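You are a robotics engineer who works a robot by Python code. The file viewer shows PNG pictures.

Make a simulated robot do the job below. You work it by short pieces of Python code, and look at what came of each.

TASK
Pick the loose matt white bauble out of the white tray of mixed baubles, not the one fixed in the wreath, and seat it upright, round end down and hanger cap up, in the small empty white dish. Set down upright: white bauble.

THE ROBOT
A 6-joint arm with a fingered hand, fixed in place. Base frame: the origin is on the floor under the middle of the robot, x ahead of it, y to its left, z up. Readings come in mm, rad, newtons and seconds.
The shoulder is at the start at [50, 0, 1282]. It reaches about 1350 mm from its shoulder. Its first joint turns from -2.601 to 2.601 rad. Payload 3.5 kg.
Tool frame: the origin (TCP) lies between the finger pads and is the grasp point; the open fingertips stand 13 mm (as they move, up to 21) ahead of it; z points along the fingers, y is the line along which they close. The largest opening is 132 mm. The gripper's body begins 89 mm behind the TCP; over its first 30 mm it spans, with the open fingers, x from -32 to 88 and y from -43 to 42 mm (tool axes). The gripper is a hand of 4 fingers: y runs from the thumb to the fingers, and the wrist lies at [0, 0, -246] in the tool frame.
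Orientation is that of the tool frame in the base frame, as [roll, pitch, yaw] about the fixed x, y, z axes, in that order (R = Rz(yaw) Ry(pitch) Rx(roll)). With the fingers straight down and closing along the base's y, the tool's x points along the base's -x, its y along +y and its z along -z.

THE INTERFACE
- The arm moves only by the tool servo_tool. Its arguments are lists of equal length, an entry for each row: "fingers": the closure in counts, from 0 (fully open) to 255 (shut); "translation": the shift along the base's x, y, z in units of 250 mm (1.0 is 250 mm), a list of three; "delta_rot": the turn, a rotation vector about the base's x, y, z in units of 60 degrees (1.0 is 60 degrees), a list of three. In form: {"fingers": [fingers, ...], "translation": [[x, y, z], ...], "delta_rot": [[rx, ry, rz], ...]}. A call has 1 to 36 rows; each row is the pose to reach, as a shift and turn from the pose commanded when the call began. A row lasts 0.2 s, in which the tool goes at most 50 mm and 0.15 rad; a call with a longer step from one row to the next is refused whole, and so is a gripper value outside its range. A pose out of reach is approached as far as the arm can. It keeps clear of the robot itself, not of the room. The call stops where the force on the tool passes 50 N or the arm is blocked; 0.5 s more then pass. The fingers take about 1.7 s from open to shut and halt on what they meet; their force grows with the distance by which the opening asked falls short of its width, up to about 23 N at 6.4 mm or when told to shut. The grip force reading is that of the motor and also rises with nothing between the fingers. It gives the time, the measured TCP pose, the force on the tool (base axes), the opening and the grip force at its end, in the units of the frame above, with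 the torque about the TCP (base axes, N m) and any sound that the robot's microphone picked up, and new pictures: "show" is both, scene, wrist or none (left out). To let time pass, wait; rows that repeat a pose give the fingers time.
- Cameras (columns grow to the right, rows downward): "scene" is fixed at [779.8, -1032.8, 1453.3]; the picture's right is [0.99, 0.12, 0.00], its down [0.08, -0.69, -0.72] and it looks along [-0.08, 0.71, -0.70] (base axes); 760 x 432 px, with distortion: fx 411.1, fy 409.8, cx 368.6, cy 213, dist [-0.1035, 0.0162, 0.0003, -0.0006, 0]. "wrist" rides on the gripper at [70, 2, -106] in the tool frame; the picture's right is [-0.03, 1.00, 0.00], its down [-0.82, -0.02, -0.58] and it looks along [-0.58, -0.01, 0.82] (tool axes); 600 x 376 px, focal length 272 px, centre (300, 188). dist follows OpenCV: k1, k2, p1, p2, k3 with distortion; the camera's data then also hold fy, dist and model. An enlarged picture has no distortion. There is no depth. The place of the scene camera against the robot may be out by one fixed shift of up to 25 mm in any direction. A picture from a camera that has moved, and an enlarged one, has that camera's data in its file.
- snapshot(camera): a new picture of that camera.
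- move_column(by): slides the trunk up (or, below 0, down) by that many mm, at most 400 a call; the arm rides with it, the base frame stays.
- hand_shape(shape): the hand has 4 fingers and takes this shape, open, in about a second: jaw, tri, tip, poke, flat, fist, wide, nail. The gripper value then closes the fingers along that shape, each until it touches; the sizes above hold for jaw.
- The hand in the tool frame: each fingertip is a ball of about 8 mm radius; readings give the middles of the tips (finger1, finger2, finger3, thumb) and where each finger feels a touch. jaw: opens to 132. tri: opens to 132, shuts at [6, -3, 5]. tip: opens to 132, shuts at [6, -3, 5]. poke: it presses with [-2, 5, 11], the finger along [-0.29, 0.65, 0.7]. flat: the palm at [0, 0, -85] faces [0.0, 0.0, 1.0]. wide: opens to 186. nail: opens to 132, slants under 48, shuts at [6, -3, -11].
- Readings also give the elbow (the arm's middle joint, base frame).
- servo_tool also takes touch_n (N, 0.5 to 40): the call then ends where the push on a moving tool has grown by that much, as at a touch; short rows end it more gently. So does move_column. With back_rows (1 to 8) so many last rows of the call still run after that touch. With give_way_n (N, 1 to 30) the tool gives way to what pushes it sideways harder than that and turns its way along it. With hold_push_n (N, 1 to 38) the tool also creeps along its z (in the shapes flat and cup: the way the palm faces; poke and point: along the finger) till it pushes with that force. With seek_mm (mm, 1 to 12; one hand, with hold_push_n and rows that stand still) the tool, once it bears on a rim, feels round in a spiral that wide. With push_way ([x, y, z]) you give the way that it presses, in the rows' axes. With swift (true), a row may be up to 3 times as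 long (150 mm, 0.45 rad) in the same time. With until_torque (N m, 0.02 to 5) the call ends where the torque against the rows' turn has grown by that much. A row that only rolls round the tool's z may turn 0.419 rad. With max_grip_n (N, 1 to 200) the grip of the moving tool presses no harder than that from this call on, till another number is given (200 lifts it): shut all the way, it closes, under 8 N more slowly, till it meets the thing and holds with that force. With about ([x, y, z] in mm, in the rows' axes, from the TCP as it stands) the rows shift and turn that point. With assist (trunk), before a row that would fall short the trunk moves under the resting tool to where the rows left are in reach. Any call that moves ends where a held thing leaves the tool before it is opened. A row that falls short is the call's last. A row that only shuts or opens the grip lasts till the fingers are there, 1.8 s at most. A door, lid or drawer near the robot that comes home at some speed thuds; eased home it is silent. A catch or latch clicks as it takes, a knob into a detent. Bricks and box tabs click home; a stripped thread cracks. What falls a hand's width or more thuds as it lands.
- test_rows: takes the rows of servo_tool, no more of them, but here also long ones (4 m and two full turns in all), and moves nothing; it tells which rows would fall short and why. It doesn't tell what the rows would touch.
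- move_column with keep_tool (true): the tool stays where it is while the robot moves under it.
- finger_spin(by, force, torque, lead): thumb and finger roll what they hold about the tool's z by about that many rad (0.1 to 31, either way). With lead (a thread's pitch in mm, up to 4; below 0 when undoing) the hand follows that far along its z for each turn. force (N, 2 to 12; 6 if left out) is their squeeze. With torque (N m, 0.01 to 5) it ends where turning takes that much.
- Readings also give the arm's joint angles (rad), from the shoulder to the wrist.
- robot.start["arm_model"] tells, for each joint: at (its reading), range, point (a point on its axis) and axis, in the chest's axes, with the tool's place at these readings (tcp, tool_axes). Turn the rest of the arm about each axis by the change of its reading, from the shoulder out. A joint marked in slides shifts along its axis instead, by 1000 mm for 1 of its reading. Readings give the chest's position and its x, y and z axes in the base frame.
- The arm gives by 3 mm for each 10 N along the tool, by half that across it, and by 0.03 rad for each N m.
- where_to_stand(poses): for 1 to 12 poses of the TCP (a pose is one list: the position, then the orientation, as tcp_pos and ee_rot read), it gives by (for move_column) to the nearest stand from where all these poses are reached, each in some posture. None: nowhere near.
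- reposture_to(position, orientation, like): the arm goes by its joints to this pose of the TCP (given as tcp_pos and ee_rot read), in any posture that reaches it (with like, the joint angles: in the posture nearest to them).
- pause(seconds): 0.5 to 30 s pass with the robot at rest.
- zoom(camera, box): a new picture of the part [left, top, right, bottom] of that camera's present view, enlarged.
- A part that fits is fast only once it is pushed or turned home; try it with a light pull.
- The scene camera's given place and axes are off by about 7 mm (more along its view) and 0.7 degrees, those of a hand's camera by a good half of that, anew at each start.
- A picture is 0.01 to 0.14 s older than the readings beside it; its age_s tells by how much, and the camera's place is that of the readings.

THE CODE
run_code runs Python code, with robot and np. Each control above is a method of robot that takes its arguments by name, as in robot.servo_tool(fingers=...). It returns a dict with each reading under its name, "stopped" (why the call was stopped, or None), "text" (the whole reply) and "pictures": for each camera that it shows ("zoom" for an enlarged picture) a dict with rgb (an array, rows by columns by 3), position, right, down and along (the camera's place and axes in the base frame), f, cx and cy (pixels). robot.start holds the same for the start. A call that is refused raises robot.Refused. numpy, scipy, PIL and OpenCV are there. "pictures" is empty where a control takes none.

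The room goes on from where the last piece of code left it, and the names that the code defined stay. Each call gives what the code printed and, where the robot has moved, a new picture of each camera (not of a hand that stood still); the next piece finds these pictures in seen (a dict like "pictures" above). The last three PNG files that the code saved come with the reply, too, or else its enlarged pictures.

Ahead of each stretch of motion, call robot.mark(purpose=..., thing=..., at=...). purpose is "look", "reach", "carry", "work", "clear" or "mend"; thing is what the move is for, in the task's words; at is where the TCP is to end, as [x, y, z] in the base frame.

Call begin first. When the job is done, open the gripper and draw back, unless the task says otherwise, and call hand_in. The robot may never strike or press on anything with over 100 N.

Request:
begin()

```text
The code runs in /workdir/runs/start0.
time_s: 0.0
tcp_pos: [796.8, 28.0, 1034.8]
ee_rot: [-3.141, -0.001, 3.14]
force: [-0.6, -0.6, -0.1]
ft_torque: [0.0, 0.0, -0.01]
grip_width: 131.8
finger_force: 0.1
shape: jaw
fingertips: [[18.2, 73.9, 4.8], [-18.2, 73.6, 5.4], [-18.0, -74.6, 5.8], [17.9, -73.6, 5.9]]
joint angles: [-0.037, 0.0, 0.131, 0.136, 0.0, -1.571, -1.534]
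elbow: [698.5, 25.3, 1282.9]
trunk travel left (down, up): [-947.0, 23.0]
chest position: [0.7, 0.1, 1282.2]
chest axes: [[1.0, 0.0, 0.0], [0.0, 1.0, 0.0], [0.0, 0.0, 1.0]]
at 0 s; pictures: scene, wrist
```

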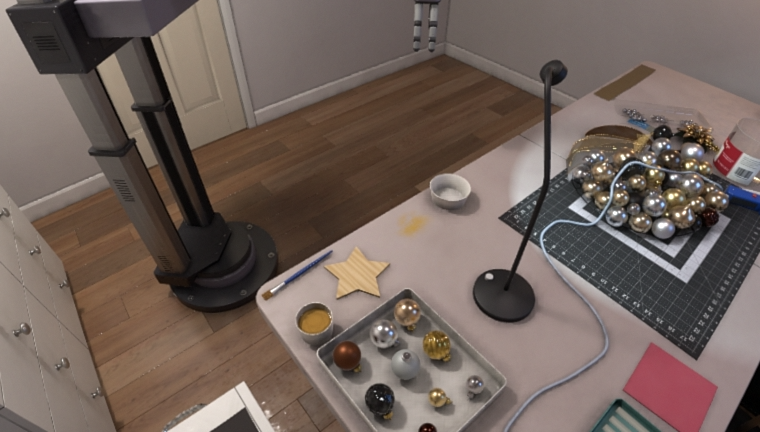

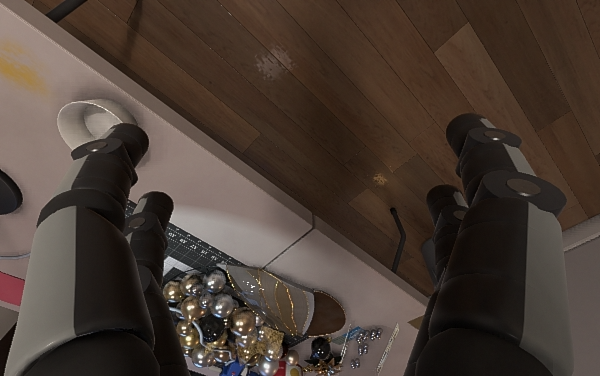

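```python
import json
from PIL import Image
print({k:(v if k!='pictures' else None) for k,v in robot.start.items() if k!='text'})
for c,p in robot.start['pictures'].items():
    print(c,{k:(v if k!='rgb' else v.shape) for k,v in p.items()})
z1=robot.zoom(camera='scene',box=[300,280,520,432])
z2=robot.zoom(camera='scene',box=[370,330,445,395])
z3=robot.zoom(camera='scene',box=[410,160,490,220])
for z in (z1,z2,z3):
    p=z['pictures']['zoom']; print({k:(v if k!='rgb' else v.shape) for k,v in p.items()})
```

```text
{'stopped': None, 'time_s': 0.0, 'tcp_pos': [796.8, 28.0, 1034.8], 'ee_rot': [-3.141, -0.001, 3.14], 'force': [-0.6, -0.6, -0.1], 'ft_torque': [0.0, 0.0, -0.01], 'grip_width': 131.8, 'finger_force': 0.1, 'shape': 'jaw', 'fingertips': [[18.2, 73.9, 4.8], [-18.2, 73.6, 5.4], [-18.0, -74.6, 5.8], [17.9, -73.6, 5.9]], 'joint angles': [-0.037, 0.0, 0.131, 0.136, 0.0, -1.571, -1.534], 'elbow': [698.5, 25.3, 1282.9], 'trunk travel left (down, up)': [-947.0, 23.0], 'chest position': [0.7, 0.1, 1282.2], 'chest axes': [[1.0, 0.0, 0.0], [0.0, 1.0, 0.0], [0.0, 0.0, 1.0]], 'pictures': None, 'arm_model': {'at': [-0.03665, 0.0, 0.13107, 0.13631, 0.0, -1.5708, -1.53414], 'range': [[-2.56563, 2.56563], [0.0, 0.0], [0.0, 0.31416], [0.0, 0.31416], [-2.86234, 2.86234], [-2.00713, 2.00713], [-3.00197, 3.00197]], 'point': [[50.0, 0.0, -110.0], [50.0, 0.0, 0.0], [540.8, 18.0, 0.0], [696.9, 23.7, 0.0], [696.9, 23.7, 0.0], [796.9, 27.3, 0.0], [796.9, 27.3, -65.0]], 'axis': [[0.0, 0.0, -1.0], [0.0, 0.0, 0.0], [0.9993, 0.0366, 0.0], [0.9993, 0.0366, 0.0], [0.9993, 0.0366, 0.0], [0.0366, -0.9993, 0.0001], [0.0, -0.0001, -1.0]], 'slides': [False, False, True, True, False, False, False], 'tcp': [796.9, 27.3, -246.4], 'tool_axes': [[-1.0, 0.0, 0.0], [0.0, 1.0, -0.0001], [0.0, -0.0001, -1.0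]]}}
scene {'position': array([  779.8, -1032.8,  1453.3]), 'right': array([0.9931, 0.1171, 0.    ]), 'down': array([ 0.0816, -0.692 , -0.7173]), 'along': array([-0.084 ,  0.7123, -0.6968]), 'f': 411.1, 'cx': 368.6, 'cy': 213.0, 'fy': 409.8, 'dist': array([-0.1035,  0.0162,  0.0003, -0.0006,  0.    ]), 'model': 'radial', 'age_s': 0.082, 'rgb': (432, 760, 3)}
wrist {'position': array([ 726.6,   29.9, 1142.3]), 'right': array([ 0.0255,  0.9997, -0.0012]), 'down': array([ 0.8158, -0.0201,  0.5781]), 'along': array([ 0.5778, -0.0157, -0.816 ]), 'f': 272.3, 'cx': 300.0, 'cy': 188.0, 'age_s': 0.037, 'rgb': (376, 600, 3)}
{'position': array([  779.8, -1032.8,  1453.3]), 'right': array([0.9931, 0.1171, 0.    ]), 'down': array([ 0.0816, -0.692 , -0.7173]), 'along': array([-0.084 ,  0.7123, -0.6968]), 'f': 1099.2, 'cx': 262.6, 'cy': -180.4, 'age_s': 0.082, 'rgb': (434, 760, 3)}
{'position': array([  779.8, -1032.8,  1453.3]), 'right': array([0.9931, 0.1171, 0.    ]), 'down': array([ 0.0816, -0.692 , -0.7173]), 'along': array([-0.084 ,  0.7123, -0.6968]), 'f': 2600.2, 'cx': 127.7, 'cy': -748.8, 'age_s': 0.082, 'rgb': (434, 760, 3)}
{'position': array([  779.8, -1032.8,  1453.3]), 'right': array([0.9931, 0.1171, 0.    ]), 'down': array([ 0.0816, -0.692 , -0.7173]), 'along': array([-0.084 ,  0.7123, -0.6968]), 'f': 2931.8, 'cx': -206.0, 'cy': 383.5, 'age_s': 0.082, 'rgb': (434, 760, 3)}
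at 0 s; pictures: 002_zoom.png, 003_zoom.png, 004_zoom.png
```

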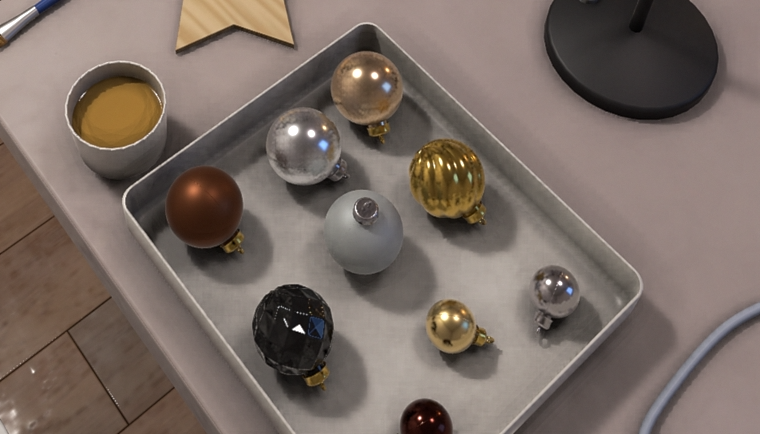

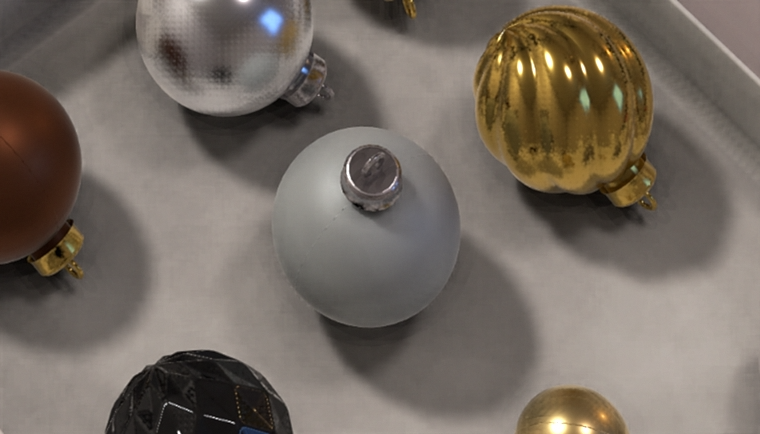

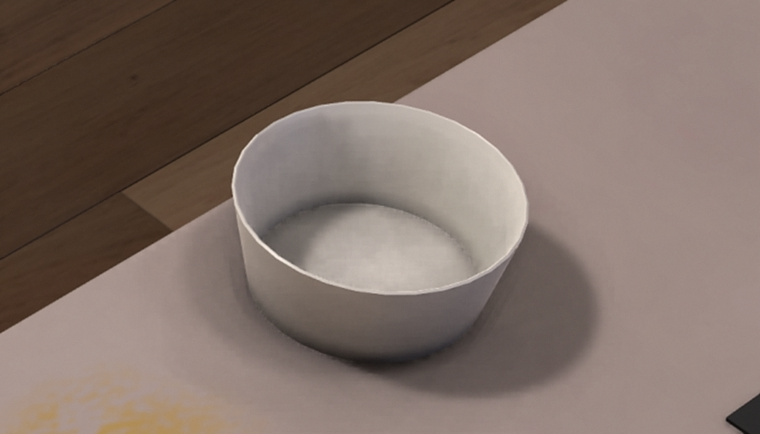

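```python
Z={'tray':z1['pictures']['zoom'],'ball':z2['pictures']['zoom'],'dish':z3['pictures']['zoom']}
Z['wdish']=robot.zoom(camera='wrist',box=[30,80,180,180])['pictures']['zoom']
Z['wleft']=robot.zoom(camera='wrist',box=[0,150,400,376])['pictures']['zoom']
Z['lamp']=robot.zoom(camera='scene',box=[380,0,760,330])['pictures']['zoom']
for k,p in Z.items(): print(k,{k:(v if k!='rgb' else v.shape) for k,v in p.items()})
```

```text
tray {'position': array([  779.8, -1032.8,  1453.3]), 'right': array([0.9931, 0.1171, 0.    ]), 'down': array([ 0.0816, -0.692 , -0.7173]), 'along': array([-0.084 ,  0.7123, -0.6968]), 'f': 1099.2, 'cx': 262.6, 'cy': -180.4, 'age_s': 0.082, 'rgb': (434, 760, 3)}
ball {'position': array([  779.8, -1032.8,  1453.3]), 'right': array([0.9931, 0.1171, 0.    ]), 'down': array([ 0.0816, -0.692 , -0.7173]), 'along': array([-0.084 ,  0.7123, -0.6968]), 'f': 2600.2, 'cx': 127.7, 'cy': -748.8, 'age_s': 0.082, 'rgb': (434, 760, 3)}
dish {'position': array([  779.8, -1032.8,  1453.3]), 'right': array([0.9931, 0.1171, 0.    ]), 'down': array([ 0.0816, -0.692 , -0.7173]), 'along': array([-0.084 ,  0.7123, -0.6968]), 'f': 2931.8, 'cx': -206.0, 'cy': 383.5, 'age_s': 0.082, 'rgb': (434, 760, 3)}
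wdish {'position': array([ 726.6,   29.9, 1142.3]), 'right': array([ 0.0255,  0.9997, -0.0012]), 'down': array([ 0.8158, -0.0201,  0.5781]), 'along': array([ 0.5778, -0.0157, -0.816 ]), 'f': 1023.9, 'cx': 1033.2, 'cy': 406.1, 'age_s': 0.037, 'rgb': (376, 600, 3)}
wleft {'position': array([ 726.6,   29.9, 1142.3]), 'right': array([ 0.0255,  0.9997, -0.0012]), 'down': array([ 0.8158, -0.0201,  0.5781]), 'along': array([ 0.5778, -0.0157, -0.816 ]), 'f': 408.5, 'cx': 450.0, 'cy': 94.0, 'age_s': 0.037, 'rgb': (376, 600, 3)}
lamp {'position': array([  779.8, -1032.8,  1453.3]), 'right': array([0.9931, 0.1171, 0.    ]), 'down': array([ 0.0816, -0.692 , -0.7173]), 'along': array([-0.084 ,  0.7123, -0.6968]), 'f': 476.9, 'cx': 236.9, 'cy': 282.5, 'age_s': 0.082, 'rgb': (434, 760, 3)}
at 0 s; pictures: 005_zoom.png, 006_zoom.png, 007_zoom.png
```

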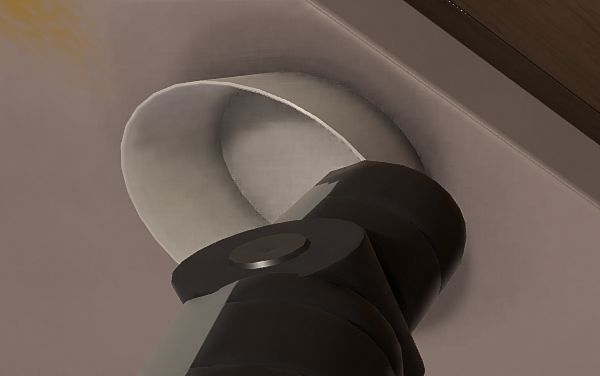

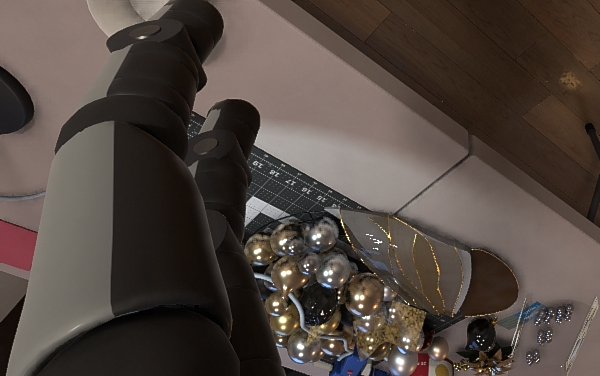

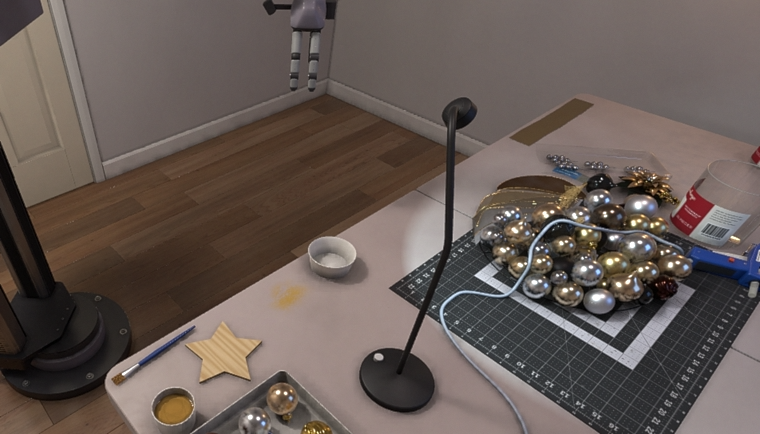

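```python
import cv2
from scipy.optimize import least_squares
S0=robot.start['pictures']['scene']; W0=robot.start['pictures']['wrist']
def ray(p,u,v):
    if 'dist' in p:
        K=np.array([[p['f'],0,p['cx']],[0,p['fy'],p['cy']],[0,0,1]])
        x,y=cv2.undistortPoints(np.array([[[u,v]]],float),K,np.array(p['dist']))[0,0]
    else:
        x,y=(u-p['cx'])/p['f'],(v-p['cy'])/p['f']
    d=x*p['right']+y*p['down']+p['along']
    return np.array(p['position'],float),d/np.linalg.norm(d)
def onz(p,u,v,z):
    o,d=ray(p,u,v); return o+d*(z-o[2])/d[2]
def proj(p,X):
    q=np.atleast_2d(X)-p['position']
    x=q@p['right']/(q@p['along']); y=q@p['down']/(q@p['along'])
    if 'dist' in p:
        k1,k2,p1,p2,k3=p['dist']; r2=x*x+y*y; s=1+k1*r2+k2*r2*r2
        x,y=x*s+2*p1*x*y+p2*(r2+2*x*x), y*s+p1*(r2+2*y*y)+2*p2*x*y
        return np.c_[x*p['f']+p['cx'],y*p['fy']+p['cy']]
    return np.c_[x*p['f']+p['cx'],y*p['f']+p['cy']]
def tri(rs):
    A=np.zeros((3,3));b=np.zeros(3)
    for o,d in rs:
        M=np.eye(3)-np.outer(d,d);A+=M;b+=M@o
    X=np.linalg.solve(A,b)
    return X,[np.linalg.norm(np.cross(X-o,d)) for o,d in rs]
def circ(P):
    P=np.array(P)[:,:2]; A=np.c_[2*P,np.ones(len(P))]; s=np.linalg.lstsq(A,(P**2).sum(1),rcond=None)[0]
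    r=np.sqrt(s[2]+s[0]**2+s[1]**2); return s[:2],r,np.std(np.linalg.norm(P-s[:2],axis=1))
rimS=[(233,187),(240,155),(275,122),(320,105),(360,101),(400,105),(450,120),(497,152),(521,185),(528,215),(515,250),(480,276),(430,291),(385,294),(330,286),(280,261),(247,226)]
rimW=[(121,147),(127,120),(150,96),(185,82),(220,83),(260,92),(300,108),(335,130),(362,156),(125,178),(140,215),(160,245)]
for z in range(730,860,10):
    print(z,circ([onz(Z['dish'],*q,z) for q in rimS]),circ([onz(Z['wdish'],*q,z) for q in rimW]))
# table points: seam at the edge; yellow stain
print(tri([ray(Z['lamp'],417,190),ray(Z['wleft'],470,154)]))
print(tri([ray(S0,414,224),ray(W0,14,68)]))
```

```text
730 (array([ 900.78906701, -165.34562736]), np.float64(55.81296848958296), np.float64(0.6457900812289319)) (array([ 906.5357089 , -308.74857763]), np.float64(56.69428809825637), np.float64(0.3993278375359419))
740 (array([ 899.11633001, -177.3386368 ]), np.float64(55.04132507068807), np.float64(0.6368616963093837)) (array([ 902.17151514, -300.53493277]), np.float64(55.31921441165651), np.float64(0.38964246674920633))
750 (array([ 897.44359301, -189.33164624]), np.float64(54.269681651772274), np.float64(0.6279333113897894)) (array([ 897.80732137, -292.32128791]), np.float64(53.94414072506535), np.float64(0.3799570959625212))
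760 (array([ 895.77085601, -201.32465567]), np.float64(53.498038232867856), np.float64(0.619004926470254)) (array([ 893.44312761, -284.10764304]), np.float64(52.56906703847514), np.float64(0.37027172517583373))
770 (array([ 894.09811902, -213.31766511]), np.float64(52.72639481395106), np.float64(0.6100765415507137)) (array([ 889.07893384, -275.89399818]), np.float64(51.19399335188325), np.float64(0.3605863543890989))
780 (array([ 892.42538202, -225.31067455]), np.float64(51.95475139505642), np.float64(0.6011481566311848)) (array([ 884.71474008, -267.68035332]), np.float64(49.818919665274635), np.float64(0.35090098360239314))
790 (array([ 890.75264502, -237.30368399]), np.float64(51.18310797614456), np.float64(0.5922197717116559)) (array([ 880.35054631, -259.46670846]), np.float64(48.44384597868544), np.float64(0.34121561281572))
800 (array([ 889.07990803, -249.29669342]), np.float64(50.41146455724335), np.float64(0.5832913867921312)) (array([ 875.98635255, -251.2530636 ]), np.float64(47.068772292099176), np.float64(0.33153024202899956))
810 (array([ 887.40717103, -261.28970286]), np.float64(49.63982113832542), np.float64(0.5743630018725718)) (array([ 871.62215879, -243.03941874]), np.float64(45.69369860550547), np.float64(0.3218448712422759))
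820 (array([ 885.73443403, -273.2827123 ]), np.float64(48.868177719409644), np.float64(0.5654346169530479)) (array([ 867.25796502, -234.82577388]), np.float64(44.31862491891157), np.float64(0.31215950045557644))
830 (array([ 884.06169703, -285.27572174]), np.float64(48.096534300509894), np.float64(0.5565062320335047)) (array([ 862.89377126, -226.61212902]), np.float64(42.94355123232669), np.float64(0.3024741296688896))
840 (array([ 882.38896004, -297.26873118]), np.float64(47.324890881604645), np.float64(0.5475778471139506)) (array([ 858.52957749, -218.39848415]), np.float64(41.56847754571997), np.float64(0.2927887588821685))
850 (array([ 880.71622304, -309.26174061]), np.float64(46.55324746270099), np.float64(0.5386494621944623)) (array([ 854.16538373, -210.18483929]), np.float64(40.19340385913035), np.float64(0.28310338809546587))
(array([1105.3321973 ,   48.72791654,  765.21617819]), [np.float64(13.523038416041217), np.float64(13.523038416040949)])
(array([ 801.1294146 , -348.87737243,  759.20138769]), [np.float64(5.868346593406491), np.float64(5.868346593406354)])
at 0 s; pictures: none, as the robot has not moved
```

```python
def sph(p,pts):
    D=np.array([ray(p,*q)[1] for q in pts])
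    n=np.linalg.lstsq(D,np.ones(len(D)),rcond=None)[0]
    c=1/np.linalg.norm(n); return n*c,np.arccos(c)
d,a=sph(Z['ball'],[(272,228),(461,226),(366,127),(368,327),(300,157),(433,157),(300,298),(434,297)])
print(d,a)
o=S0['position']
for zf in (750,760,770):
    t=(zf-o[2])/(d[2]-np.sin(a)); print(zf,o+t*d,t*np.sin(a))
t=(760-o[2])/(d[2]-np.sin(a)); B=o+t*d
oo,dd=ray(Z['ball'],372,171); print('cap top',tri([(oo,dd),(B,np.array([0,0,1.]))]))
T=Z['tray']
for n,(u,v,r) in dict(copper=(205,207,39),silver=(304,146,38),champ=(367,88,36),gold=(447,179,38),black=(293,329,42),sgold=(451,326,26),ssilver=(556,292,25),red=(427,424,26)).items():
    oo,dd=ray(T,u,v); aa=np.arccos(dd@ray(T,u+r,v)[1]); t=(760-o[2])/(dd[2]-np.sin(aa)); X=o+t*dd
    print(n,X.round(),round(t*np.sin(aa),1),(X-B).round(),round(np.linalg.norm((X-B)[:2])))
for q in [(364,20),(122,198),(645,284)]: print('tray corner',onz(T,*q,790).round())
print('lamp base',onz(S0,505,294,770), onz(S0,512,286,775))
for z in (950,1000,1050,1100,1150,1200): print('head',z,onz(S0,553,72,z).round(),'knee',onz(S0,547,190,z).round())
print('light spot',onz(S0,560,185,758))
print('dish bottom', [circ([onz(Z['dish'],*q,z) for q in [(250,300),(280,332),(320,352),(370,361),(420,355),(460,337),(485,310)]]) for z in (750,760)])
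print('dish floor', [circ([onz(Z['dish'],*q,z) for q in [(262,232),(290,214),(330,204),(370,204),(410,213),(450,235),(472,262)]]) for z in (750,760,770)])
print('wrist floor', [circ([onz(Z['wdish'],*q,z) for q in [(235,96),(222,125),(224,160),(242,195),(268,221)]]) for z in (750,760,770)])
```

```text
[ 0.03516267  0.43251853 -0.90093913] 0.03361766438056141
750 [ 806.26182054 -707.30630458  775.2943541 ] 25.294354097510443
760 [ 805.88556829 -711.93439636  784.93470169] 24.934701686057142
770 [ 805.50931605 -716.56248815  794.57504927] 24.575049274603845
cap top (array([ 805.64220069, -711.91498271,  815.84083369]), [np.float64(0.24414069837793215), np.float64(0.24414069837791685)])
copper [ 704. -707.  785.] 25.0 [-102.    4.    0.] 102
silver [ 763. -657.  785.] 25.3 [-43.  54.   0.] 69
champ [ 803. -608.  785.] 24.9 [ -3. 104.  -0.] 104
gold [ 858. -670.  784.] 24.4 [52. 42. -1.] 67
black [ 768. -776.  785.] 24.8 [-38. -64.  -0.] 75
sgold [ 862. -760.  775.] 15.4 [ 56. -48. -10.] 73
ssilver [ 926. -732.  775.] 14.8 [120. -20. -10.] 121
red [ 848. -816.  775.] 14.5 [  42. -104.  -10.] 112
tray corner [ 798. -554.  790.]
tray corner [ 651. -710.  790.]
tray corner [ 976. -727.  790.]
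lamp base [ 997.00994937 -534.77406394  770.        ] [1012.03517389 -517.05363759  775.        ]
head 950 [1177.  123.  950.] knee [1050. -416.  950.]
head 1000 [1138.    9. 1000.] knee [1023. -477. 1000.]
head 1050 [1098. -106. 1050.] knee [ 996. -538. 1050.]
head 1100 [1059. -221. 1100.] knee [ 969. -600. 1100.]
head 1150 [1019. -336. 1150.] knee [ 942. -661. 1150.]
head 1200 [ 980. -451. 1200.] knee [ 916. -722. 1200.]
light spot [1192.82964583 -154.56601154  758.        ]
dish bottom [(array([ 890.5868349 , -235.14624591]), np.float64(44.00532628031945), np.float64(0.41856458711797906)), (array([ 889.01159198, -246.48783207]), np.float64(43.37962848028883), np.float64(0.41261314979177455))]
dish floor [(array([ 890.87830585, -236.31162378]), np.float64(41.464165864053264), np.float64(0.2744948004408528)), (array([ 889.29891859, -247.63663979]), np.float64(40.87460001861643), np.float64(0.27059184579629925)), (array([ 887.71953133, -258.9616558 ]), np.float64(40.28503417329474), np.float64(0.26668889115110156))]
wrist floor [(array([ 881.86652345, -261.94391622]), np.float64(38.02766763814633), np.float64(0.24910188519689058)), (array([ 877.90867172, -254.5046117 ]), np.float64(37.058315926784985), np.float64(0.24275210479408701)), (array([ 873.95081999, -247.06530718]), np.float64(36.088964215337036), np.float64(0.2364023243916566))]
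at 0 s; pictures: none, as the robot has not moved
```

```python
Z['hand']=robot.zoom(camera='scene',box=[385,0,470,65])['pictures']['zoom']
Z['head']=robot.zoom(camera='scene',box=[500,50,610,130])['pictures']['zoom']
Z['knee']=robot.zoom(camera='scene',box=[470,150,600,300])['pictures']['zoom']
from scipy.spatial.transform import Rotation as Rot
for yaw in (-51,35,-141):
    r=robot.test_rows(fingers=[150,150],translation=[[9/250,-740/250,-130/250],[9/250,-740/250,-245/250]],delta_rot=[[0,0,yaw/60]]*2)
    print(yaw,r['text'])
print(robot.where_to_stand(poses=[[806,-712,790,np.pi,0,np.pi-0.89],[880,-252,790,np.pi,0,np.pi-0.89],[806,-712,900,np.pi,0,np.pi-0.89]])['text'])
```

```text
-51 would fall short: row 1, 2 (row 1: the arm can't take that pose from this posture; short by 740.0 mm and 0.873 rad; no clear posture reaches the last pose from here; with assist the robot looks for a place from which the rows are in reach)
fingertips at the last pose, as now bent (base frame): [[852.0, -652.0, 785.0], [875.0, -680.0, 785.0], [760.0, -773.0, 785.0], [737.0, -745.0, 785.0]]
35 would fall short: row 1, 2 (row 1: the arm can't take that pose from this posture; short by 740.0 mm and 0.611 rad; no clear posture reaches the last pose from here; with assist the robot looks for a place from which the rows are in reach)
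fingertips at the last pose, as now bent (base frame): [[749.0, -662.0, 785.0], [778.0, -642.0, 785.0], [863.0, -763.0, 785.0], [834.0, -784.0, 785.0]]
-141 would fall short: row 1, 2 (row 1: the arm can't take that pose from this posture; short by 741.0 mm and 2.426 rad; no clear posture reaches the last pose from here; with assist the robot looks for a place from which the rows are in reach)
fingertips at the last pose, as now bent (base frame): [[866.0, -759.0, 785.0], [838.0, -782.0, 785.0], [745.0, -666.0, 785.0], [773.0, -644.0, 785.0]]
by: None
at 0 s; pictures: scene, wrist, 008_zoom.png, 009_zoom.png, 010_zoom.png
```

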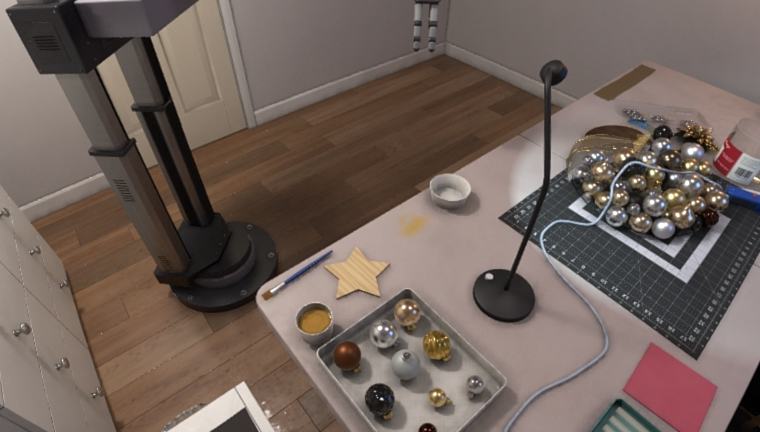

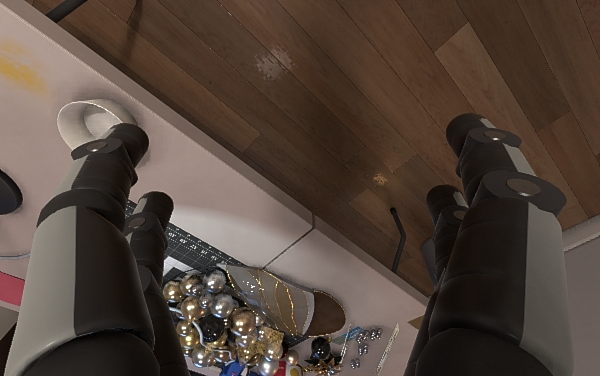

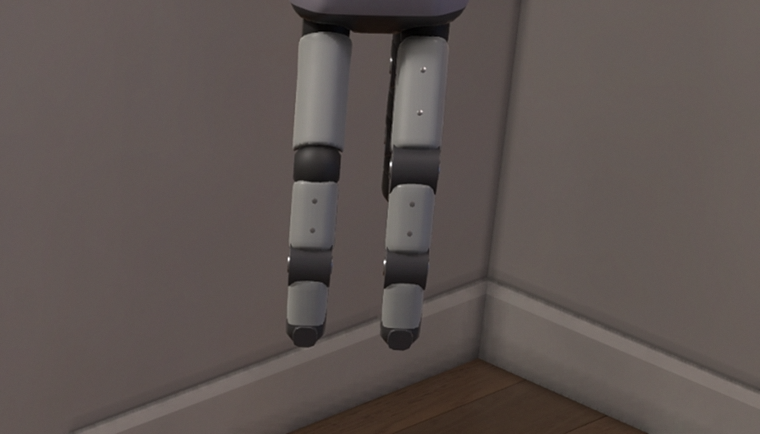

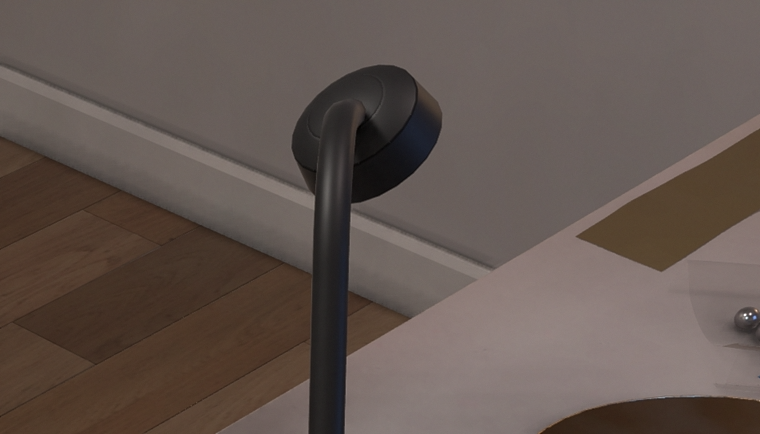

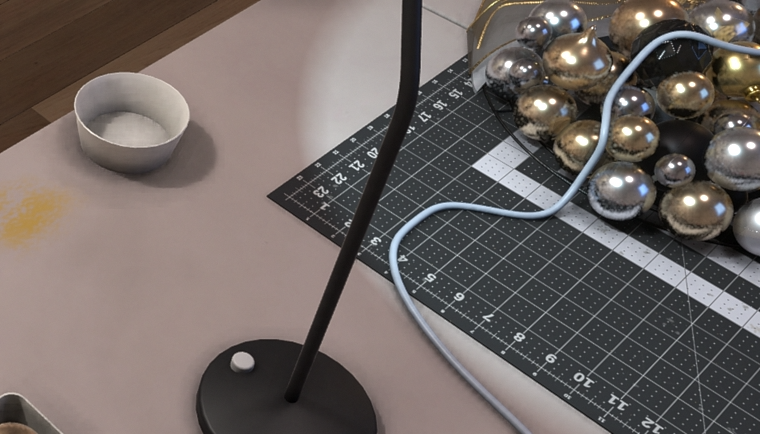

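```python
def T_(d,yaw=0,rv=None):
    rv=[0,0,yaw/60] if rv is None else rv
    r=robot.test_rows(fingers=[0],translation=[list(np.array(d)/250)],delta_rot=[list(rv)])
    print(d,yaw,r['text'].split('\n')[0])
T_([0,0,-20]);T_([0,0,-60]);T_([0,0,-130]);T_([0,0,-245]);T_([0,-300,0]);T_([0,-600,0]);T_([9,-740,0]);T_([9,-740,0],-51);T_([9,-740,0],30);T_([83,-280,0])
for P in ([806,-712,790],[880,-252,790],[806,-712,900],[806,-712,1034],[797,28,900],[797,28,1034],[780,-680,790]):
    for yw in (0,-0.89):
        r=robot.where_to_stand(poses=[P+[np.pi,0,np.pi+yw]]); print(P,yw,r['text'])
```

```text
[0, 0, -20] 0 would fall short: row 1 (row 1: the arm can't take that pose from this posture; short by 20.0 mm and 0.0 rad; no clear posture reaches the last pose from here; with assist the robot looks for a place from which the rows are in reach)
[0, 0, -60] 0 would fall short: row 1 (row 1: the arm can't take that pose from this posture; short by 60.0 mm and 0.0 rad; no clear posture reaches the last pose from here; with assist the robot looks for a place from which the rows are in reach)
[0, 0, -130] 0 would fall short: row 1 (row 1: the arm can't take that pose from this posture; short by 129.0 mm and 0.0 rad; no clear posture reaches the last pose from here; with assist the robot looks for a place from which the rows are in reach)
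[0, 0, -245] 0 would fall short: row 1 (row 1: the arm can't take that pose from this posture; short by 244.0 mm and 0.0 rad; no clear posture reaches the last pose from here; with assist the robot looks for a place from which the rows are in reach)
[0, -300, 0] 0 every row is in reach
[0, -600, 0] 0 every row is in reach
[9, -740, 0] 0 every row is in reach
[9, -740, 0] -51 every row is in reach
[9, -740, 0] 30 every row is in reach
[83, -280, 0] 0 every row is in reach
[806, -712, 790] 0 by: None
[806, -712, 790] -0.89 by: None
[880, -252, 790] 0 by: None
[880, -252, 790] -0.89 by: None
[806, -712, 900] 0 by: None
[806, -712, 900] -0.89 by: None
[806, -712, 1034] 0 by: None
[806, -712, 1034] -0.89 by: None
[797, 28, 900] 0 by: None
[797, 28, 900] -0.89 by: None
[797, 28, 1034] 0 by: 0.0
[797, 28, 1034] -0.89 by: 0.0
[780, -680, 790] 0 by: None
[780, -680, 790] -0.89 by: None
at 0 s; pictures: scene, wrist
```

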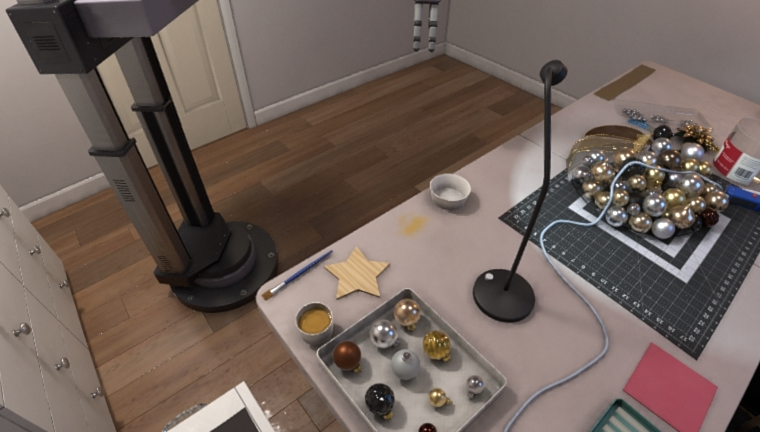

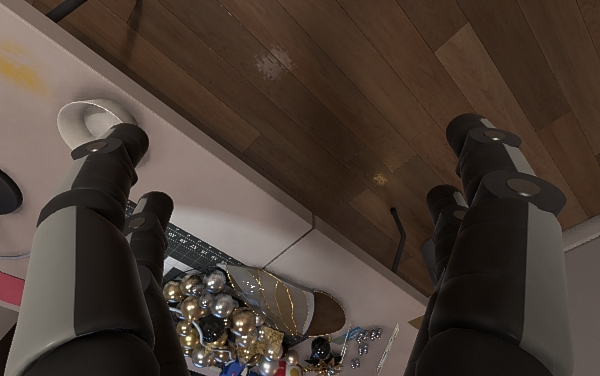

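```python
def rows(d,rv,f0,f1,vmax=42,wmax=0.12,nmin=2):
    d=np.array(d,float); rv=np.array(rv,float)
    n=nmin
    while True:
        t=np.arange(1,n+1)/n
        w=np.minimum(1,np.minimum(np.arange(1,n+1),np.arange(n,0,-1))/2.0); s=np.cumsum(w)/w.sum()
        ds=np.diff(np.r_[0,s]).max()
        if ds*np.linalg.norm(d)<=vmax and ds*np.linalg.norm(rv)<=wmax: break
        n+=1
    return dict(fingers=[int(round(f0+(f1-f0)*k)) for k in s],translation=[list(d*k/250) for k in s],delta_rot=[list(rv*k/(np.pi/3)) for k in s])
def brief(r):
    print({k:r.get(k) for k in ('stopped','time_s','tcp_pos','ee_rot','force','grip_width','finger_force','fingertips','joint angles','chest position')})
V={}
robot.mark(purpose='reach',thing='white bauble',at=[806,-712,1035])
rA=robot.servo_tool(**rows([3,-260,0],[0,0,np.radians(-18)],0,40),show='wrist'); brief(rA)
V['A']=(rA,rA['pictures']['wrist'])
Z['Adish']=robot.zoom(camera='wrist',box=[220,60,380,180])['pictures']['zoom']
rB=robot.servo_tool(**rows([6,-480,0],[0,0,np.radians(-33)],40,148),show='both'); brief(rB)
V['B']=(rB,rB['pictures']['wrist'])
Z['Bball']=robot.zoom(camera='wrist',box=[200,0,400,130])['pictures']['zoom']
Image.fromarray(V['A'][1]['rgb']).save('A.png');Image.fromarray(Z['Adish']['rgb']).save('Adish.png');Image.fromarray(Z['Bball']['rgb']).save('Bball.png')
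```

```text
{'stopped': None, 'time_s': 2.2, 'tcp_pos': [797.6, -232.5, 1035.4], 'ee_rot': [3.141, 0.002, 2.831], 'force': [-0.8, 0.0, -0.6], 'grip_width': 109.9, 'finger_force': 0.0, 'fingertips': [[17.7, 64.0, 5.3], [-17.1, 63.0, 5.6], [-17.9, -62.8, 4.6], [17.6, -62.9, 6.1]], 'joint angles': [0.302, 0.0, 0.15, 0.154, 0.002, -1.569, -1.562], 'chest position': [0.7, 0.1, 1282.2]}
{'stopped': None, 'time_s': 5.5, 'tcp_pos': [806.0, -712.2, 1035.6], 'ee_rot': [-3.14, 0.0, 2.251], 'force': [0.2, 0.4, 0.4], 'grip_width': 55.4, 'finger_force': 0.0, 'fingertips': [[17.8, 35.7, 5.0], [-17.6, 34.7, 5.0], [-18.1, -34.0, 5.4], [18.0, -35.9, 4.8]], 'joint angles': [0.756, 0.0, 0.278, 0.281, -0.002, -1.571, -1.436], 'chest position': [0.7, 0.1, 1282.2]}
at 5 s; pictures: scene, wrist, A.png, Adish.png, Bball.png
```

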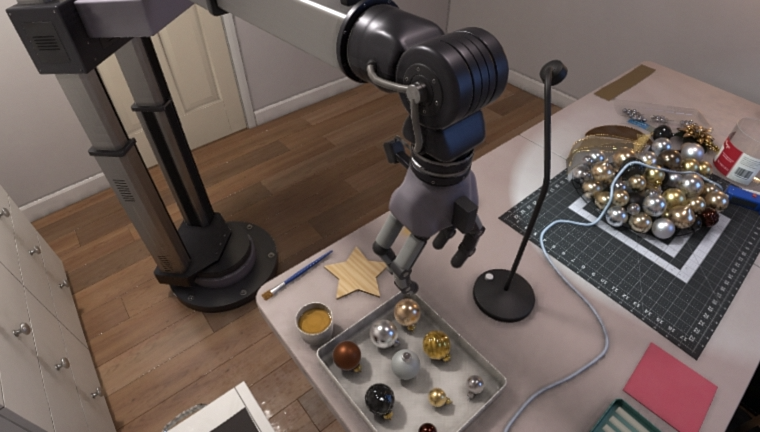

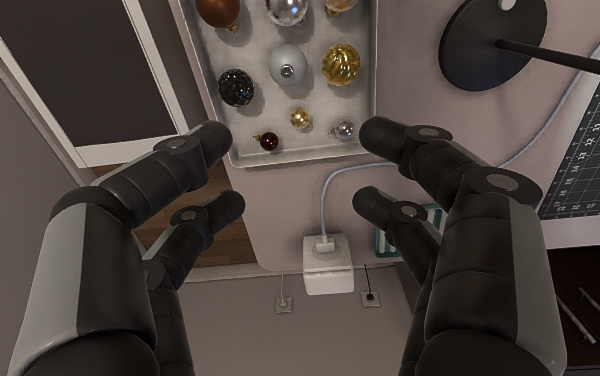

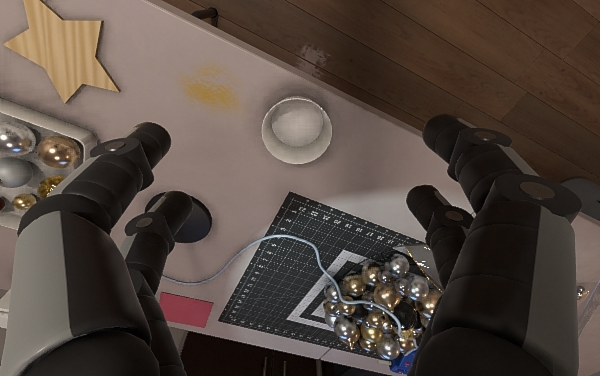

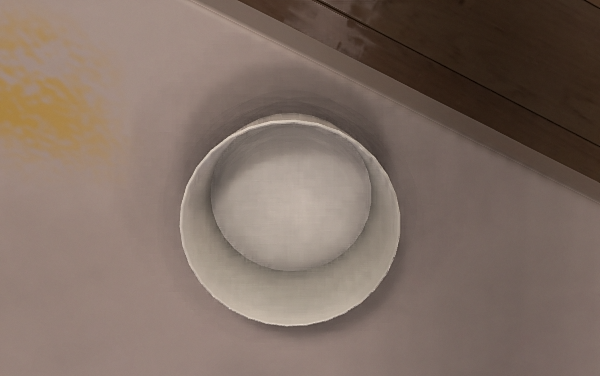

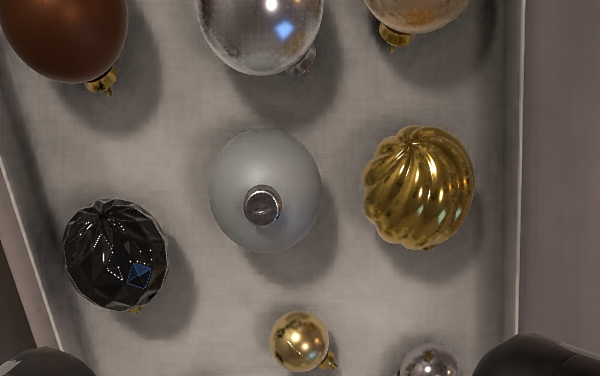

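```python
SB=rB['pictures']['scene']
Z['Bfr']=robot.zoom(camera='wrist',box=[340,95,560,255])['pictures']['zoom']
Z['Bfl']=robot.zoom(camera='wrist',box=[50,95,270,255])['pictures']['zoom']
Z['Bhand']=robot.zoom(camera='scene',box=[360,200,500,305])['pictures']['zoom']
for k in ('Adish','Bball','Bfr','Bfl','Bhand'): print(k,{k:(v if k!='rgb' else v.shape) for k,v in Z[k].items()})
print({k:(v if k!='rgb' else v.shape) for k,v in V['B'][1].items()})
```

```text
Adish {'position': array([ 730.6, -210.1, 1140.7]), 'right': array([0.331 , 0.9437, 0.0038]), 'down': array([ 0.7691, -0.272 ,  0.5783]), 'along': array([ 0.5467, -0.1885, -0.8158]), 'f': 853.3, 'cx': 300.0, 'cy': 401.1, 'age_s': 0.031, 'rgb': (376, 600, 3)}
Bball {'position': array([ 761.9, -656. , 1141.5]), 'right': array([ 0.7927,  0.6097, -0.0009]), 'down': array([ 0.4989, -0.6479,  0.5757]), 'along': array([ 0.3505, -0.4567, -0.8177]), 'f': 787.6, 'cx': 300.0, 'cy': 543.8, 'age_s': 0.039, 'rgb': (376, 600, 3)}
Bfr {'position': array([ 761.9, -656. , 1141.5]), 'right': array([ 0.7927,  0.6097, -0.0009]), 'down': array([ 0.4989, -0.6479,  0.5757]), 'along': array([ 0.3505, -0.4567, -0.8177]), 'f': 639.9, 'cx': -52.5, 'cy': 218.6, 'age_s': 0.039, 'rgb': (376, 600, 3)}
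Bfl {'position': array([ 761.9, -656. , 1141.5]), 'right': array([ 0.7927,  0.6097, -0.0009]), 'down': array([ 0.4989, -0.6479,  0.5757]), 'along': array([ 0.3505, -0.4567, -0.8177]), 'f': 639.9, 'cx': 629.0, 'cy': 218.6, 'age_s': 0.039, 'rgb': (376, 600, 3)}
Bhand {'position': array([  779.8, -1032.8,  1453.3]), 'right': array([0.9931, 0.1171, 0.    ]), 'down': array([ 0.0816, -0.692 , -0.7173]), 'along': array([-0.084 ,  0.7123, -0.6968]), 'f': 1669.8, 'cx': 126.0, 'cy': 53.4, 'age_s': 0.051, 'rgb': (434, 760, 3)}
{'position': array([ 761.9, -656. , 1141.5]), 'right': array([ 0.7927,  0.6097, -0.0009]), 'down': array([ 0.4989, -0.6479,  0.5757]), 'along': array([ 0.3505, -0.4567, -0.8177]), 'f': 272.3, 'cx': 300.0, 'cy': 188.0, 'age_s': 0.039, 'rgb': (376, 600, 3)}
at 5 s; pictures: 046_zoom.png, 047_zoom.png, 048_zoom.png
```

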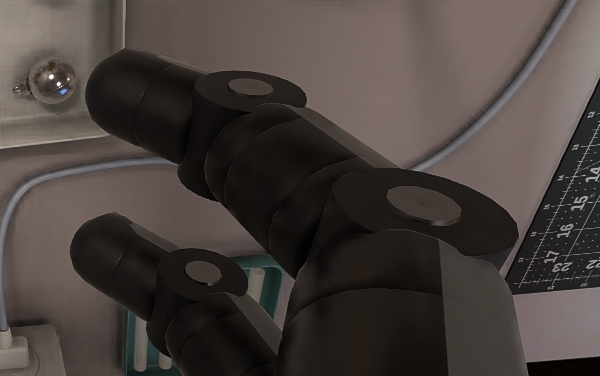

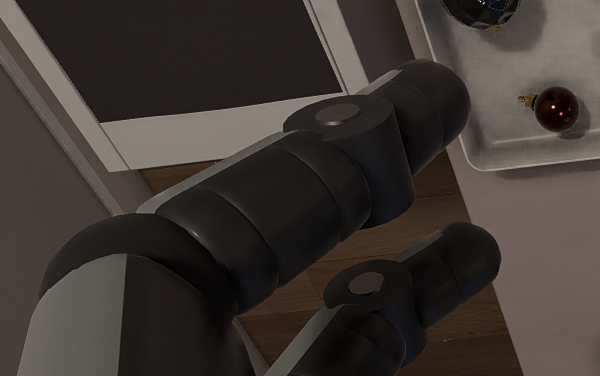

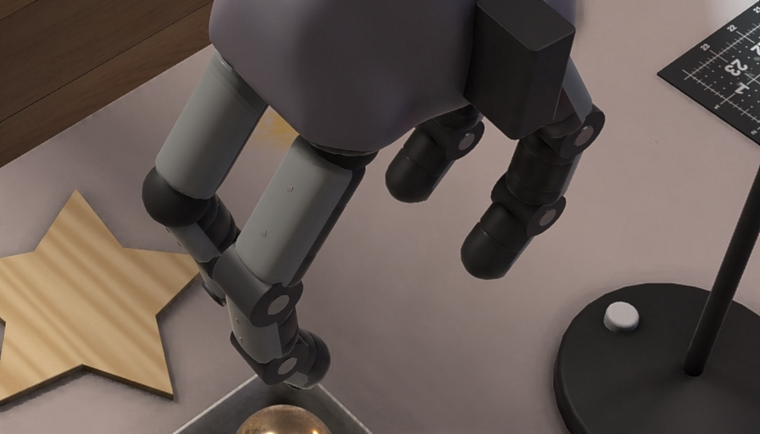

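```python
def Rof(r): return Rot.from_euler('xyz',r['ee_rot']).as_matrix()
def toolcam(p,r):
    R=Rof(r); t=np.array(r['tcp_pos'])
    q=dict(p); q['position']=R.T@(p['position']-t)
    for k in ('right','down','along'): q[k]=R.T@p[k]
    return q
for p,r in ((W0,robot.start),(V['A'][1],rA),(V['B'][1],rB)):
    q=toolcam(p,r); print(q['position'].round(1),q['right'].round(4),q['along'].round(4))
def onx(p,u,v,x):
    o,d=ray(p,u,v); return o+d*(x-o[0])/d[0]
fr=toolcam(Z['Bfr'],rB); fl=toolcam(Z['Bfl'],rB)
print('hinges',onx(fr,250,87,27),onx(fr,203,272,-9),onx(fr,423,205,28.5),onx(fl,337,113,27),onx(fl,366,283,-9))
print('disc rim',[onx(fr,*q,26.5).round(1) for q in [(195,82),(230,70),(280,78),(306,98)]])
from PIL import ImageDraw
def over(p,items,name,s=2):
    im=Image.fromarray(p['rgb']).resize((p['rgb'].shape[1]*s,p['rgb'].shape[0]*s),Image.LANCZOS); dr=ImageDraw.Draw(im)
    for P,c in items:
        for u,v in proj(p,P): dr.ellipse([u*s-1,v*s-1,u*s+1,v*s+1],fill=c)
    im.save(name)
def sil(p,C,r,n=48):
    C=np.array(C,float); d=C-p['position']; L=np.linalg.norm(d); d/=L
    a=np.cross(d,[0.3,0.5,0.1]); a/=np.linalg.norm(a); b=np.cross(d,a); t=np.linspace(0,2*np.pi,n,endpoint=False)
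    return C-d*r*r/L+r*np.sqrt(1-r*r/L/L)*(np.outer(np.cos(t),a)+np.outer(np.sin(t),b))
over(fr,[(sil(fr,t,8),'red') for t in rB['fingertips']],'o1.png')
over(fl,[(sil(fl,t,8),'red') for t in rB['fingertips']],'o2.png')
over(V['A'][1],[(sil(V['A'][1],B,25),'red')],'o3.png')
dB,aB=sph(Z['Bball'],[(209,190),(321,188),(265,127),(264,252),(226,145),(304,145),(226,235),(304,234)])
oB=Z['Bball']['position']; print(dB,aB,oB+dB*25/np.sin(aB))
print(tri([(oB,dB),(S0['position'],d)]))
rimA=[(180,222),(188,180),(215,147),(250,125),(290,119),(330,126),(368,150),(393,187),(400,222),(390,265),(360,302),(325,321),(290,326),(250,319),(215,297),(189,262)]
flA=[(210,200),(219,165),(363,165),(371,200),(361,235),(330,263),(290,271),(250,262),(220,235)]
for z in (780,790,800,810): print(z,circ([onz(Z['Adish'],*q,z) for q in rimA]),circ([onz(Z['wdish'],*q,z) for q in rimW]))
for z in (750,760,770): print(z,circ([onz(Z['Adish'],*q,z) for q in flA]))
```

```text
[  70.3    1.7 -107.4] [-2.390e-02  9.997e-01  6.000e-04] [-0.5786 -0.0143  0.8154]
[  70.4    0.9 -105.4] [-0.0268  0.9997 -0.0032] [-0.5765 -0.0129  0.8169]
[  71.4    0.9 -105.9] [-2.460e-02  9.998e-01 -7.000e-04] [-0.5755 -0.0134  0.8177]
hinges [27.         50.03013757 -6.67324977] [ -9.          48.15397666 -11.21216739] [ 28.5         55.25557773 -44.1245057 ] [ 27.         -47.35113317 -11.42943821] [ -9.         -52.05870087 -11.51624282]
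disc rim [array([26.5, 42.2, -3. ]), array([26.5, 49.9,  1.9]), array([26.5, 57. , -2.1]), array([ 26.5,  57.7, -10.3])]
[ 0.08402773 -0.17687708 -0.98063951] 0.06529216058414543 [ 794.09661538 -723.77337889  765.75174837]
(array([ 798.49683587, -717.93529425,  795.90695452]), [np.float64(6.976431259148123), np.float64(6.9764312591480255)])
780 (array([ 881.03538507, -266.26615141]), np.float64(49.94970354911987), np.float64(0.2662859738032395)) (array([ 884.71474008, -267.68035332]), np.float64(49.818919665274635), np.float64(0.35090098360239314))
790 (array([ 876.86473397, -264.70900831]), np.float64(48.564904448779586), np.float64(0.2589034960155221)) (array([ 880.35054631, -259.46670846]), np.float64(48.44384597868544), np.float64(0.34121561281572))
800 (array([ 872.69408288, -263.15186522]), np.float64(47.18010534845627), np.float64(0.25152101822783657)) (array([ 875.98635255, -251.2530636 ]), np.float64(47.068772292099176), np.float64(0.33153024202899956))
810 (array([ 868.52343178, -261.59472212]), np.float64(45.79530624812224), np.float64(0.24413854044012284)) (array([ 871.62215879, -243.03941874]), np.float64(45.69369860550547), np.float64(0.3218448712422759))
750 (array([ 879.33307483, -265.47372923]), np.float64(38.46040311538435), np.float64(0.5068848158710869))
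760 (array([ 875.52623903, -264.05643388]), np.float64(37.476005799908364), np.float64(0.4939110555467704))
770 (array([ 871.71940323, -262.63913853]), np.float64(36.49160848445002), np.float64(0.48093729522246575))
at 5 s; pictures: o1.png, o2.png, o3.png
```

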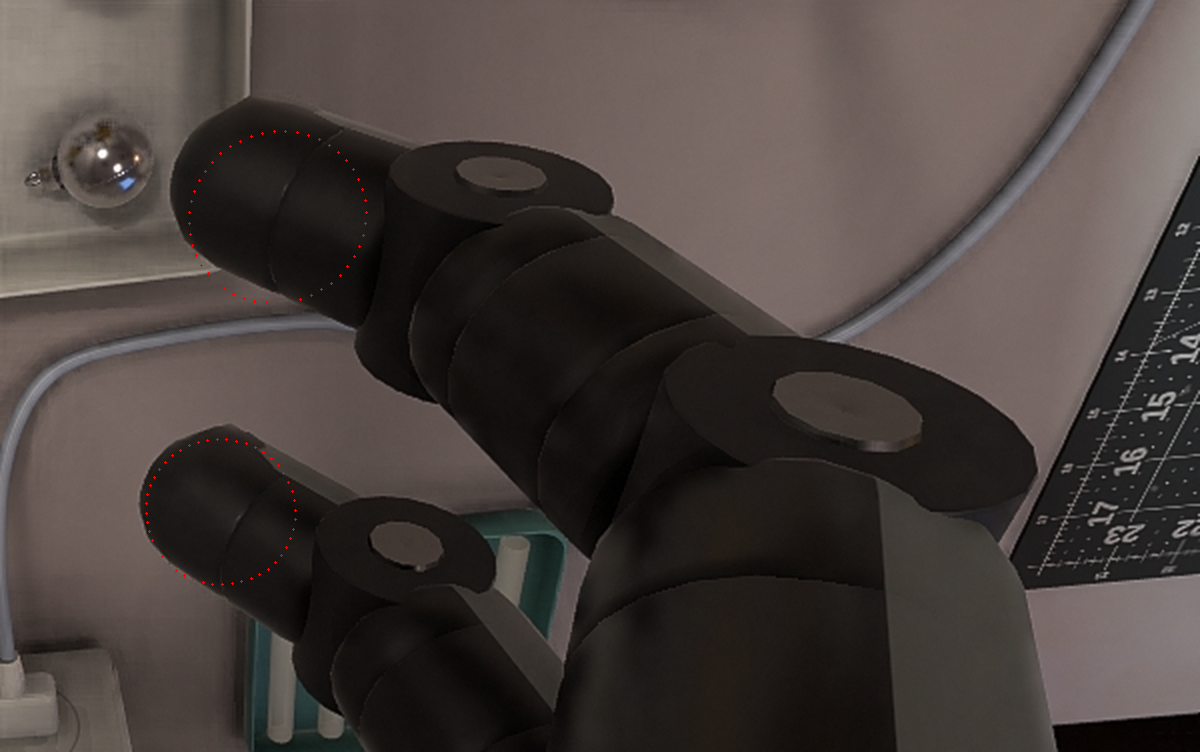

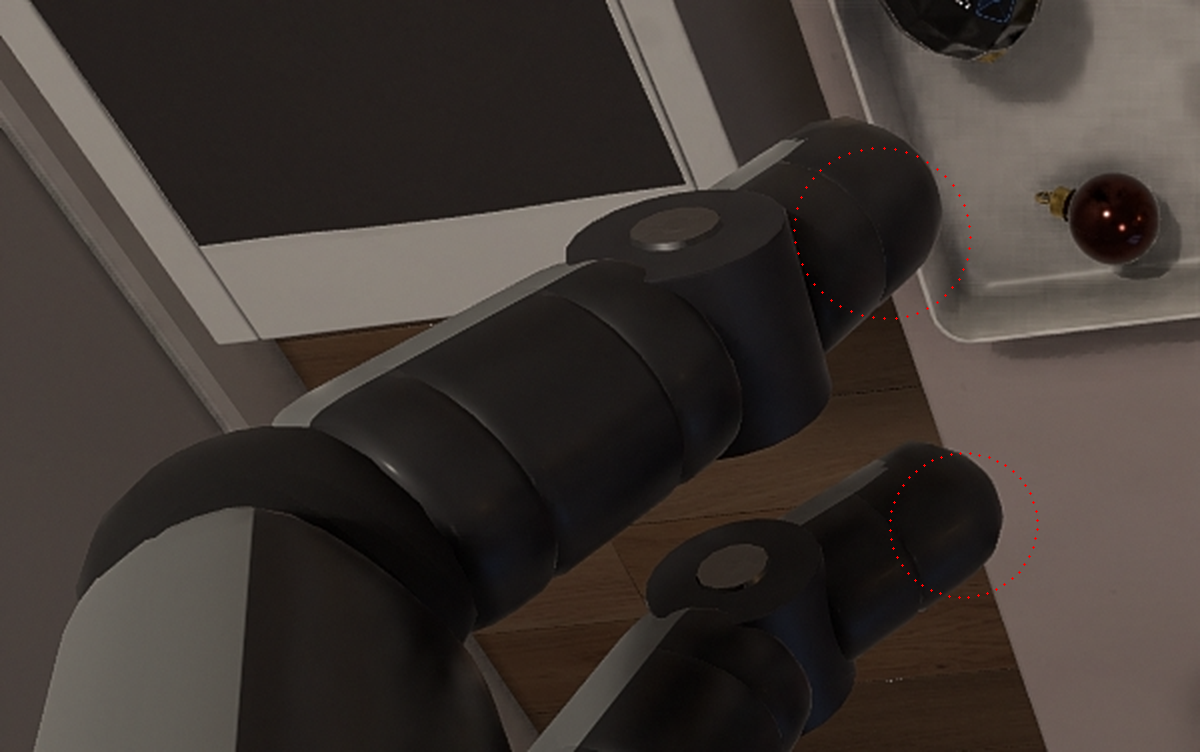

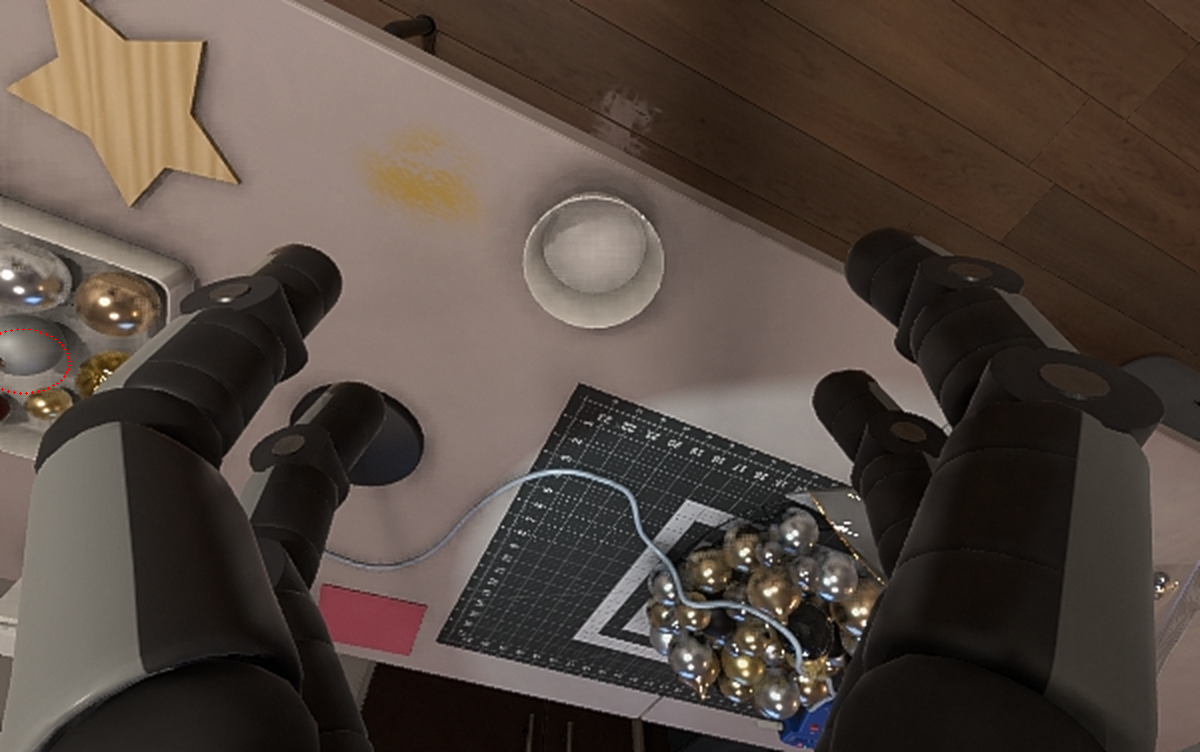

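```python
robot.mark(purpose='reach',thing='white bauble',at=[806,-712,850])
rC=robot.move_column(by=-185); brief(rC)
sC=robot.snapshot(camera='wrist'); V['C']=(rC,sC['pictures']['wrist'])
Z['Cball']=robot.zoom(camera='wrist',box=[180,40,380,180])['pictures']['zoom']
Z['Cwide']=robot.zoom(camera='wrist',box=[80,0,480,250])['pictures']['zoom']
Z['Cscene']=robot.zoom(camera='scene',box=[330,280,490,420])['pictures']['zoom']
```

```text
{'stopped': None, 'time_s': 7.9, 'tcp_pos': [806.4, -712.6, 849.7], 'ee_rot': [-3.138, -0.001, 2.255], 'force': [0.6, 1.0, 0.2], 'grip_width': 55.4, 'finger_force': 0.1, 'fingertips': [[17.8, 35.7, 5.0], [-17.6, 34.7, 5.0], [-18.1, -34.0, 5.4], [18.0, -35.9, 4.8]], 'joint angles': [0.756, 0.0, 0.278, 0.281, -0.003, -1.571, -1.436], 'chest position': [0.1, 0.8, 1096.8]}
at 8 s; pictures: scene, wrist, 051_zoom.png, 052_zoom.png, 053_zoom.png
```

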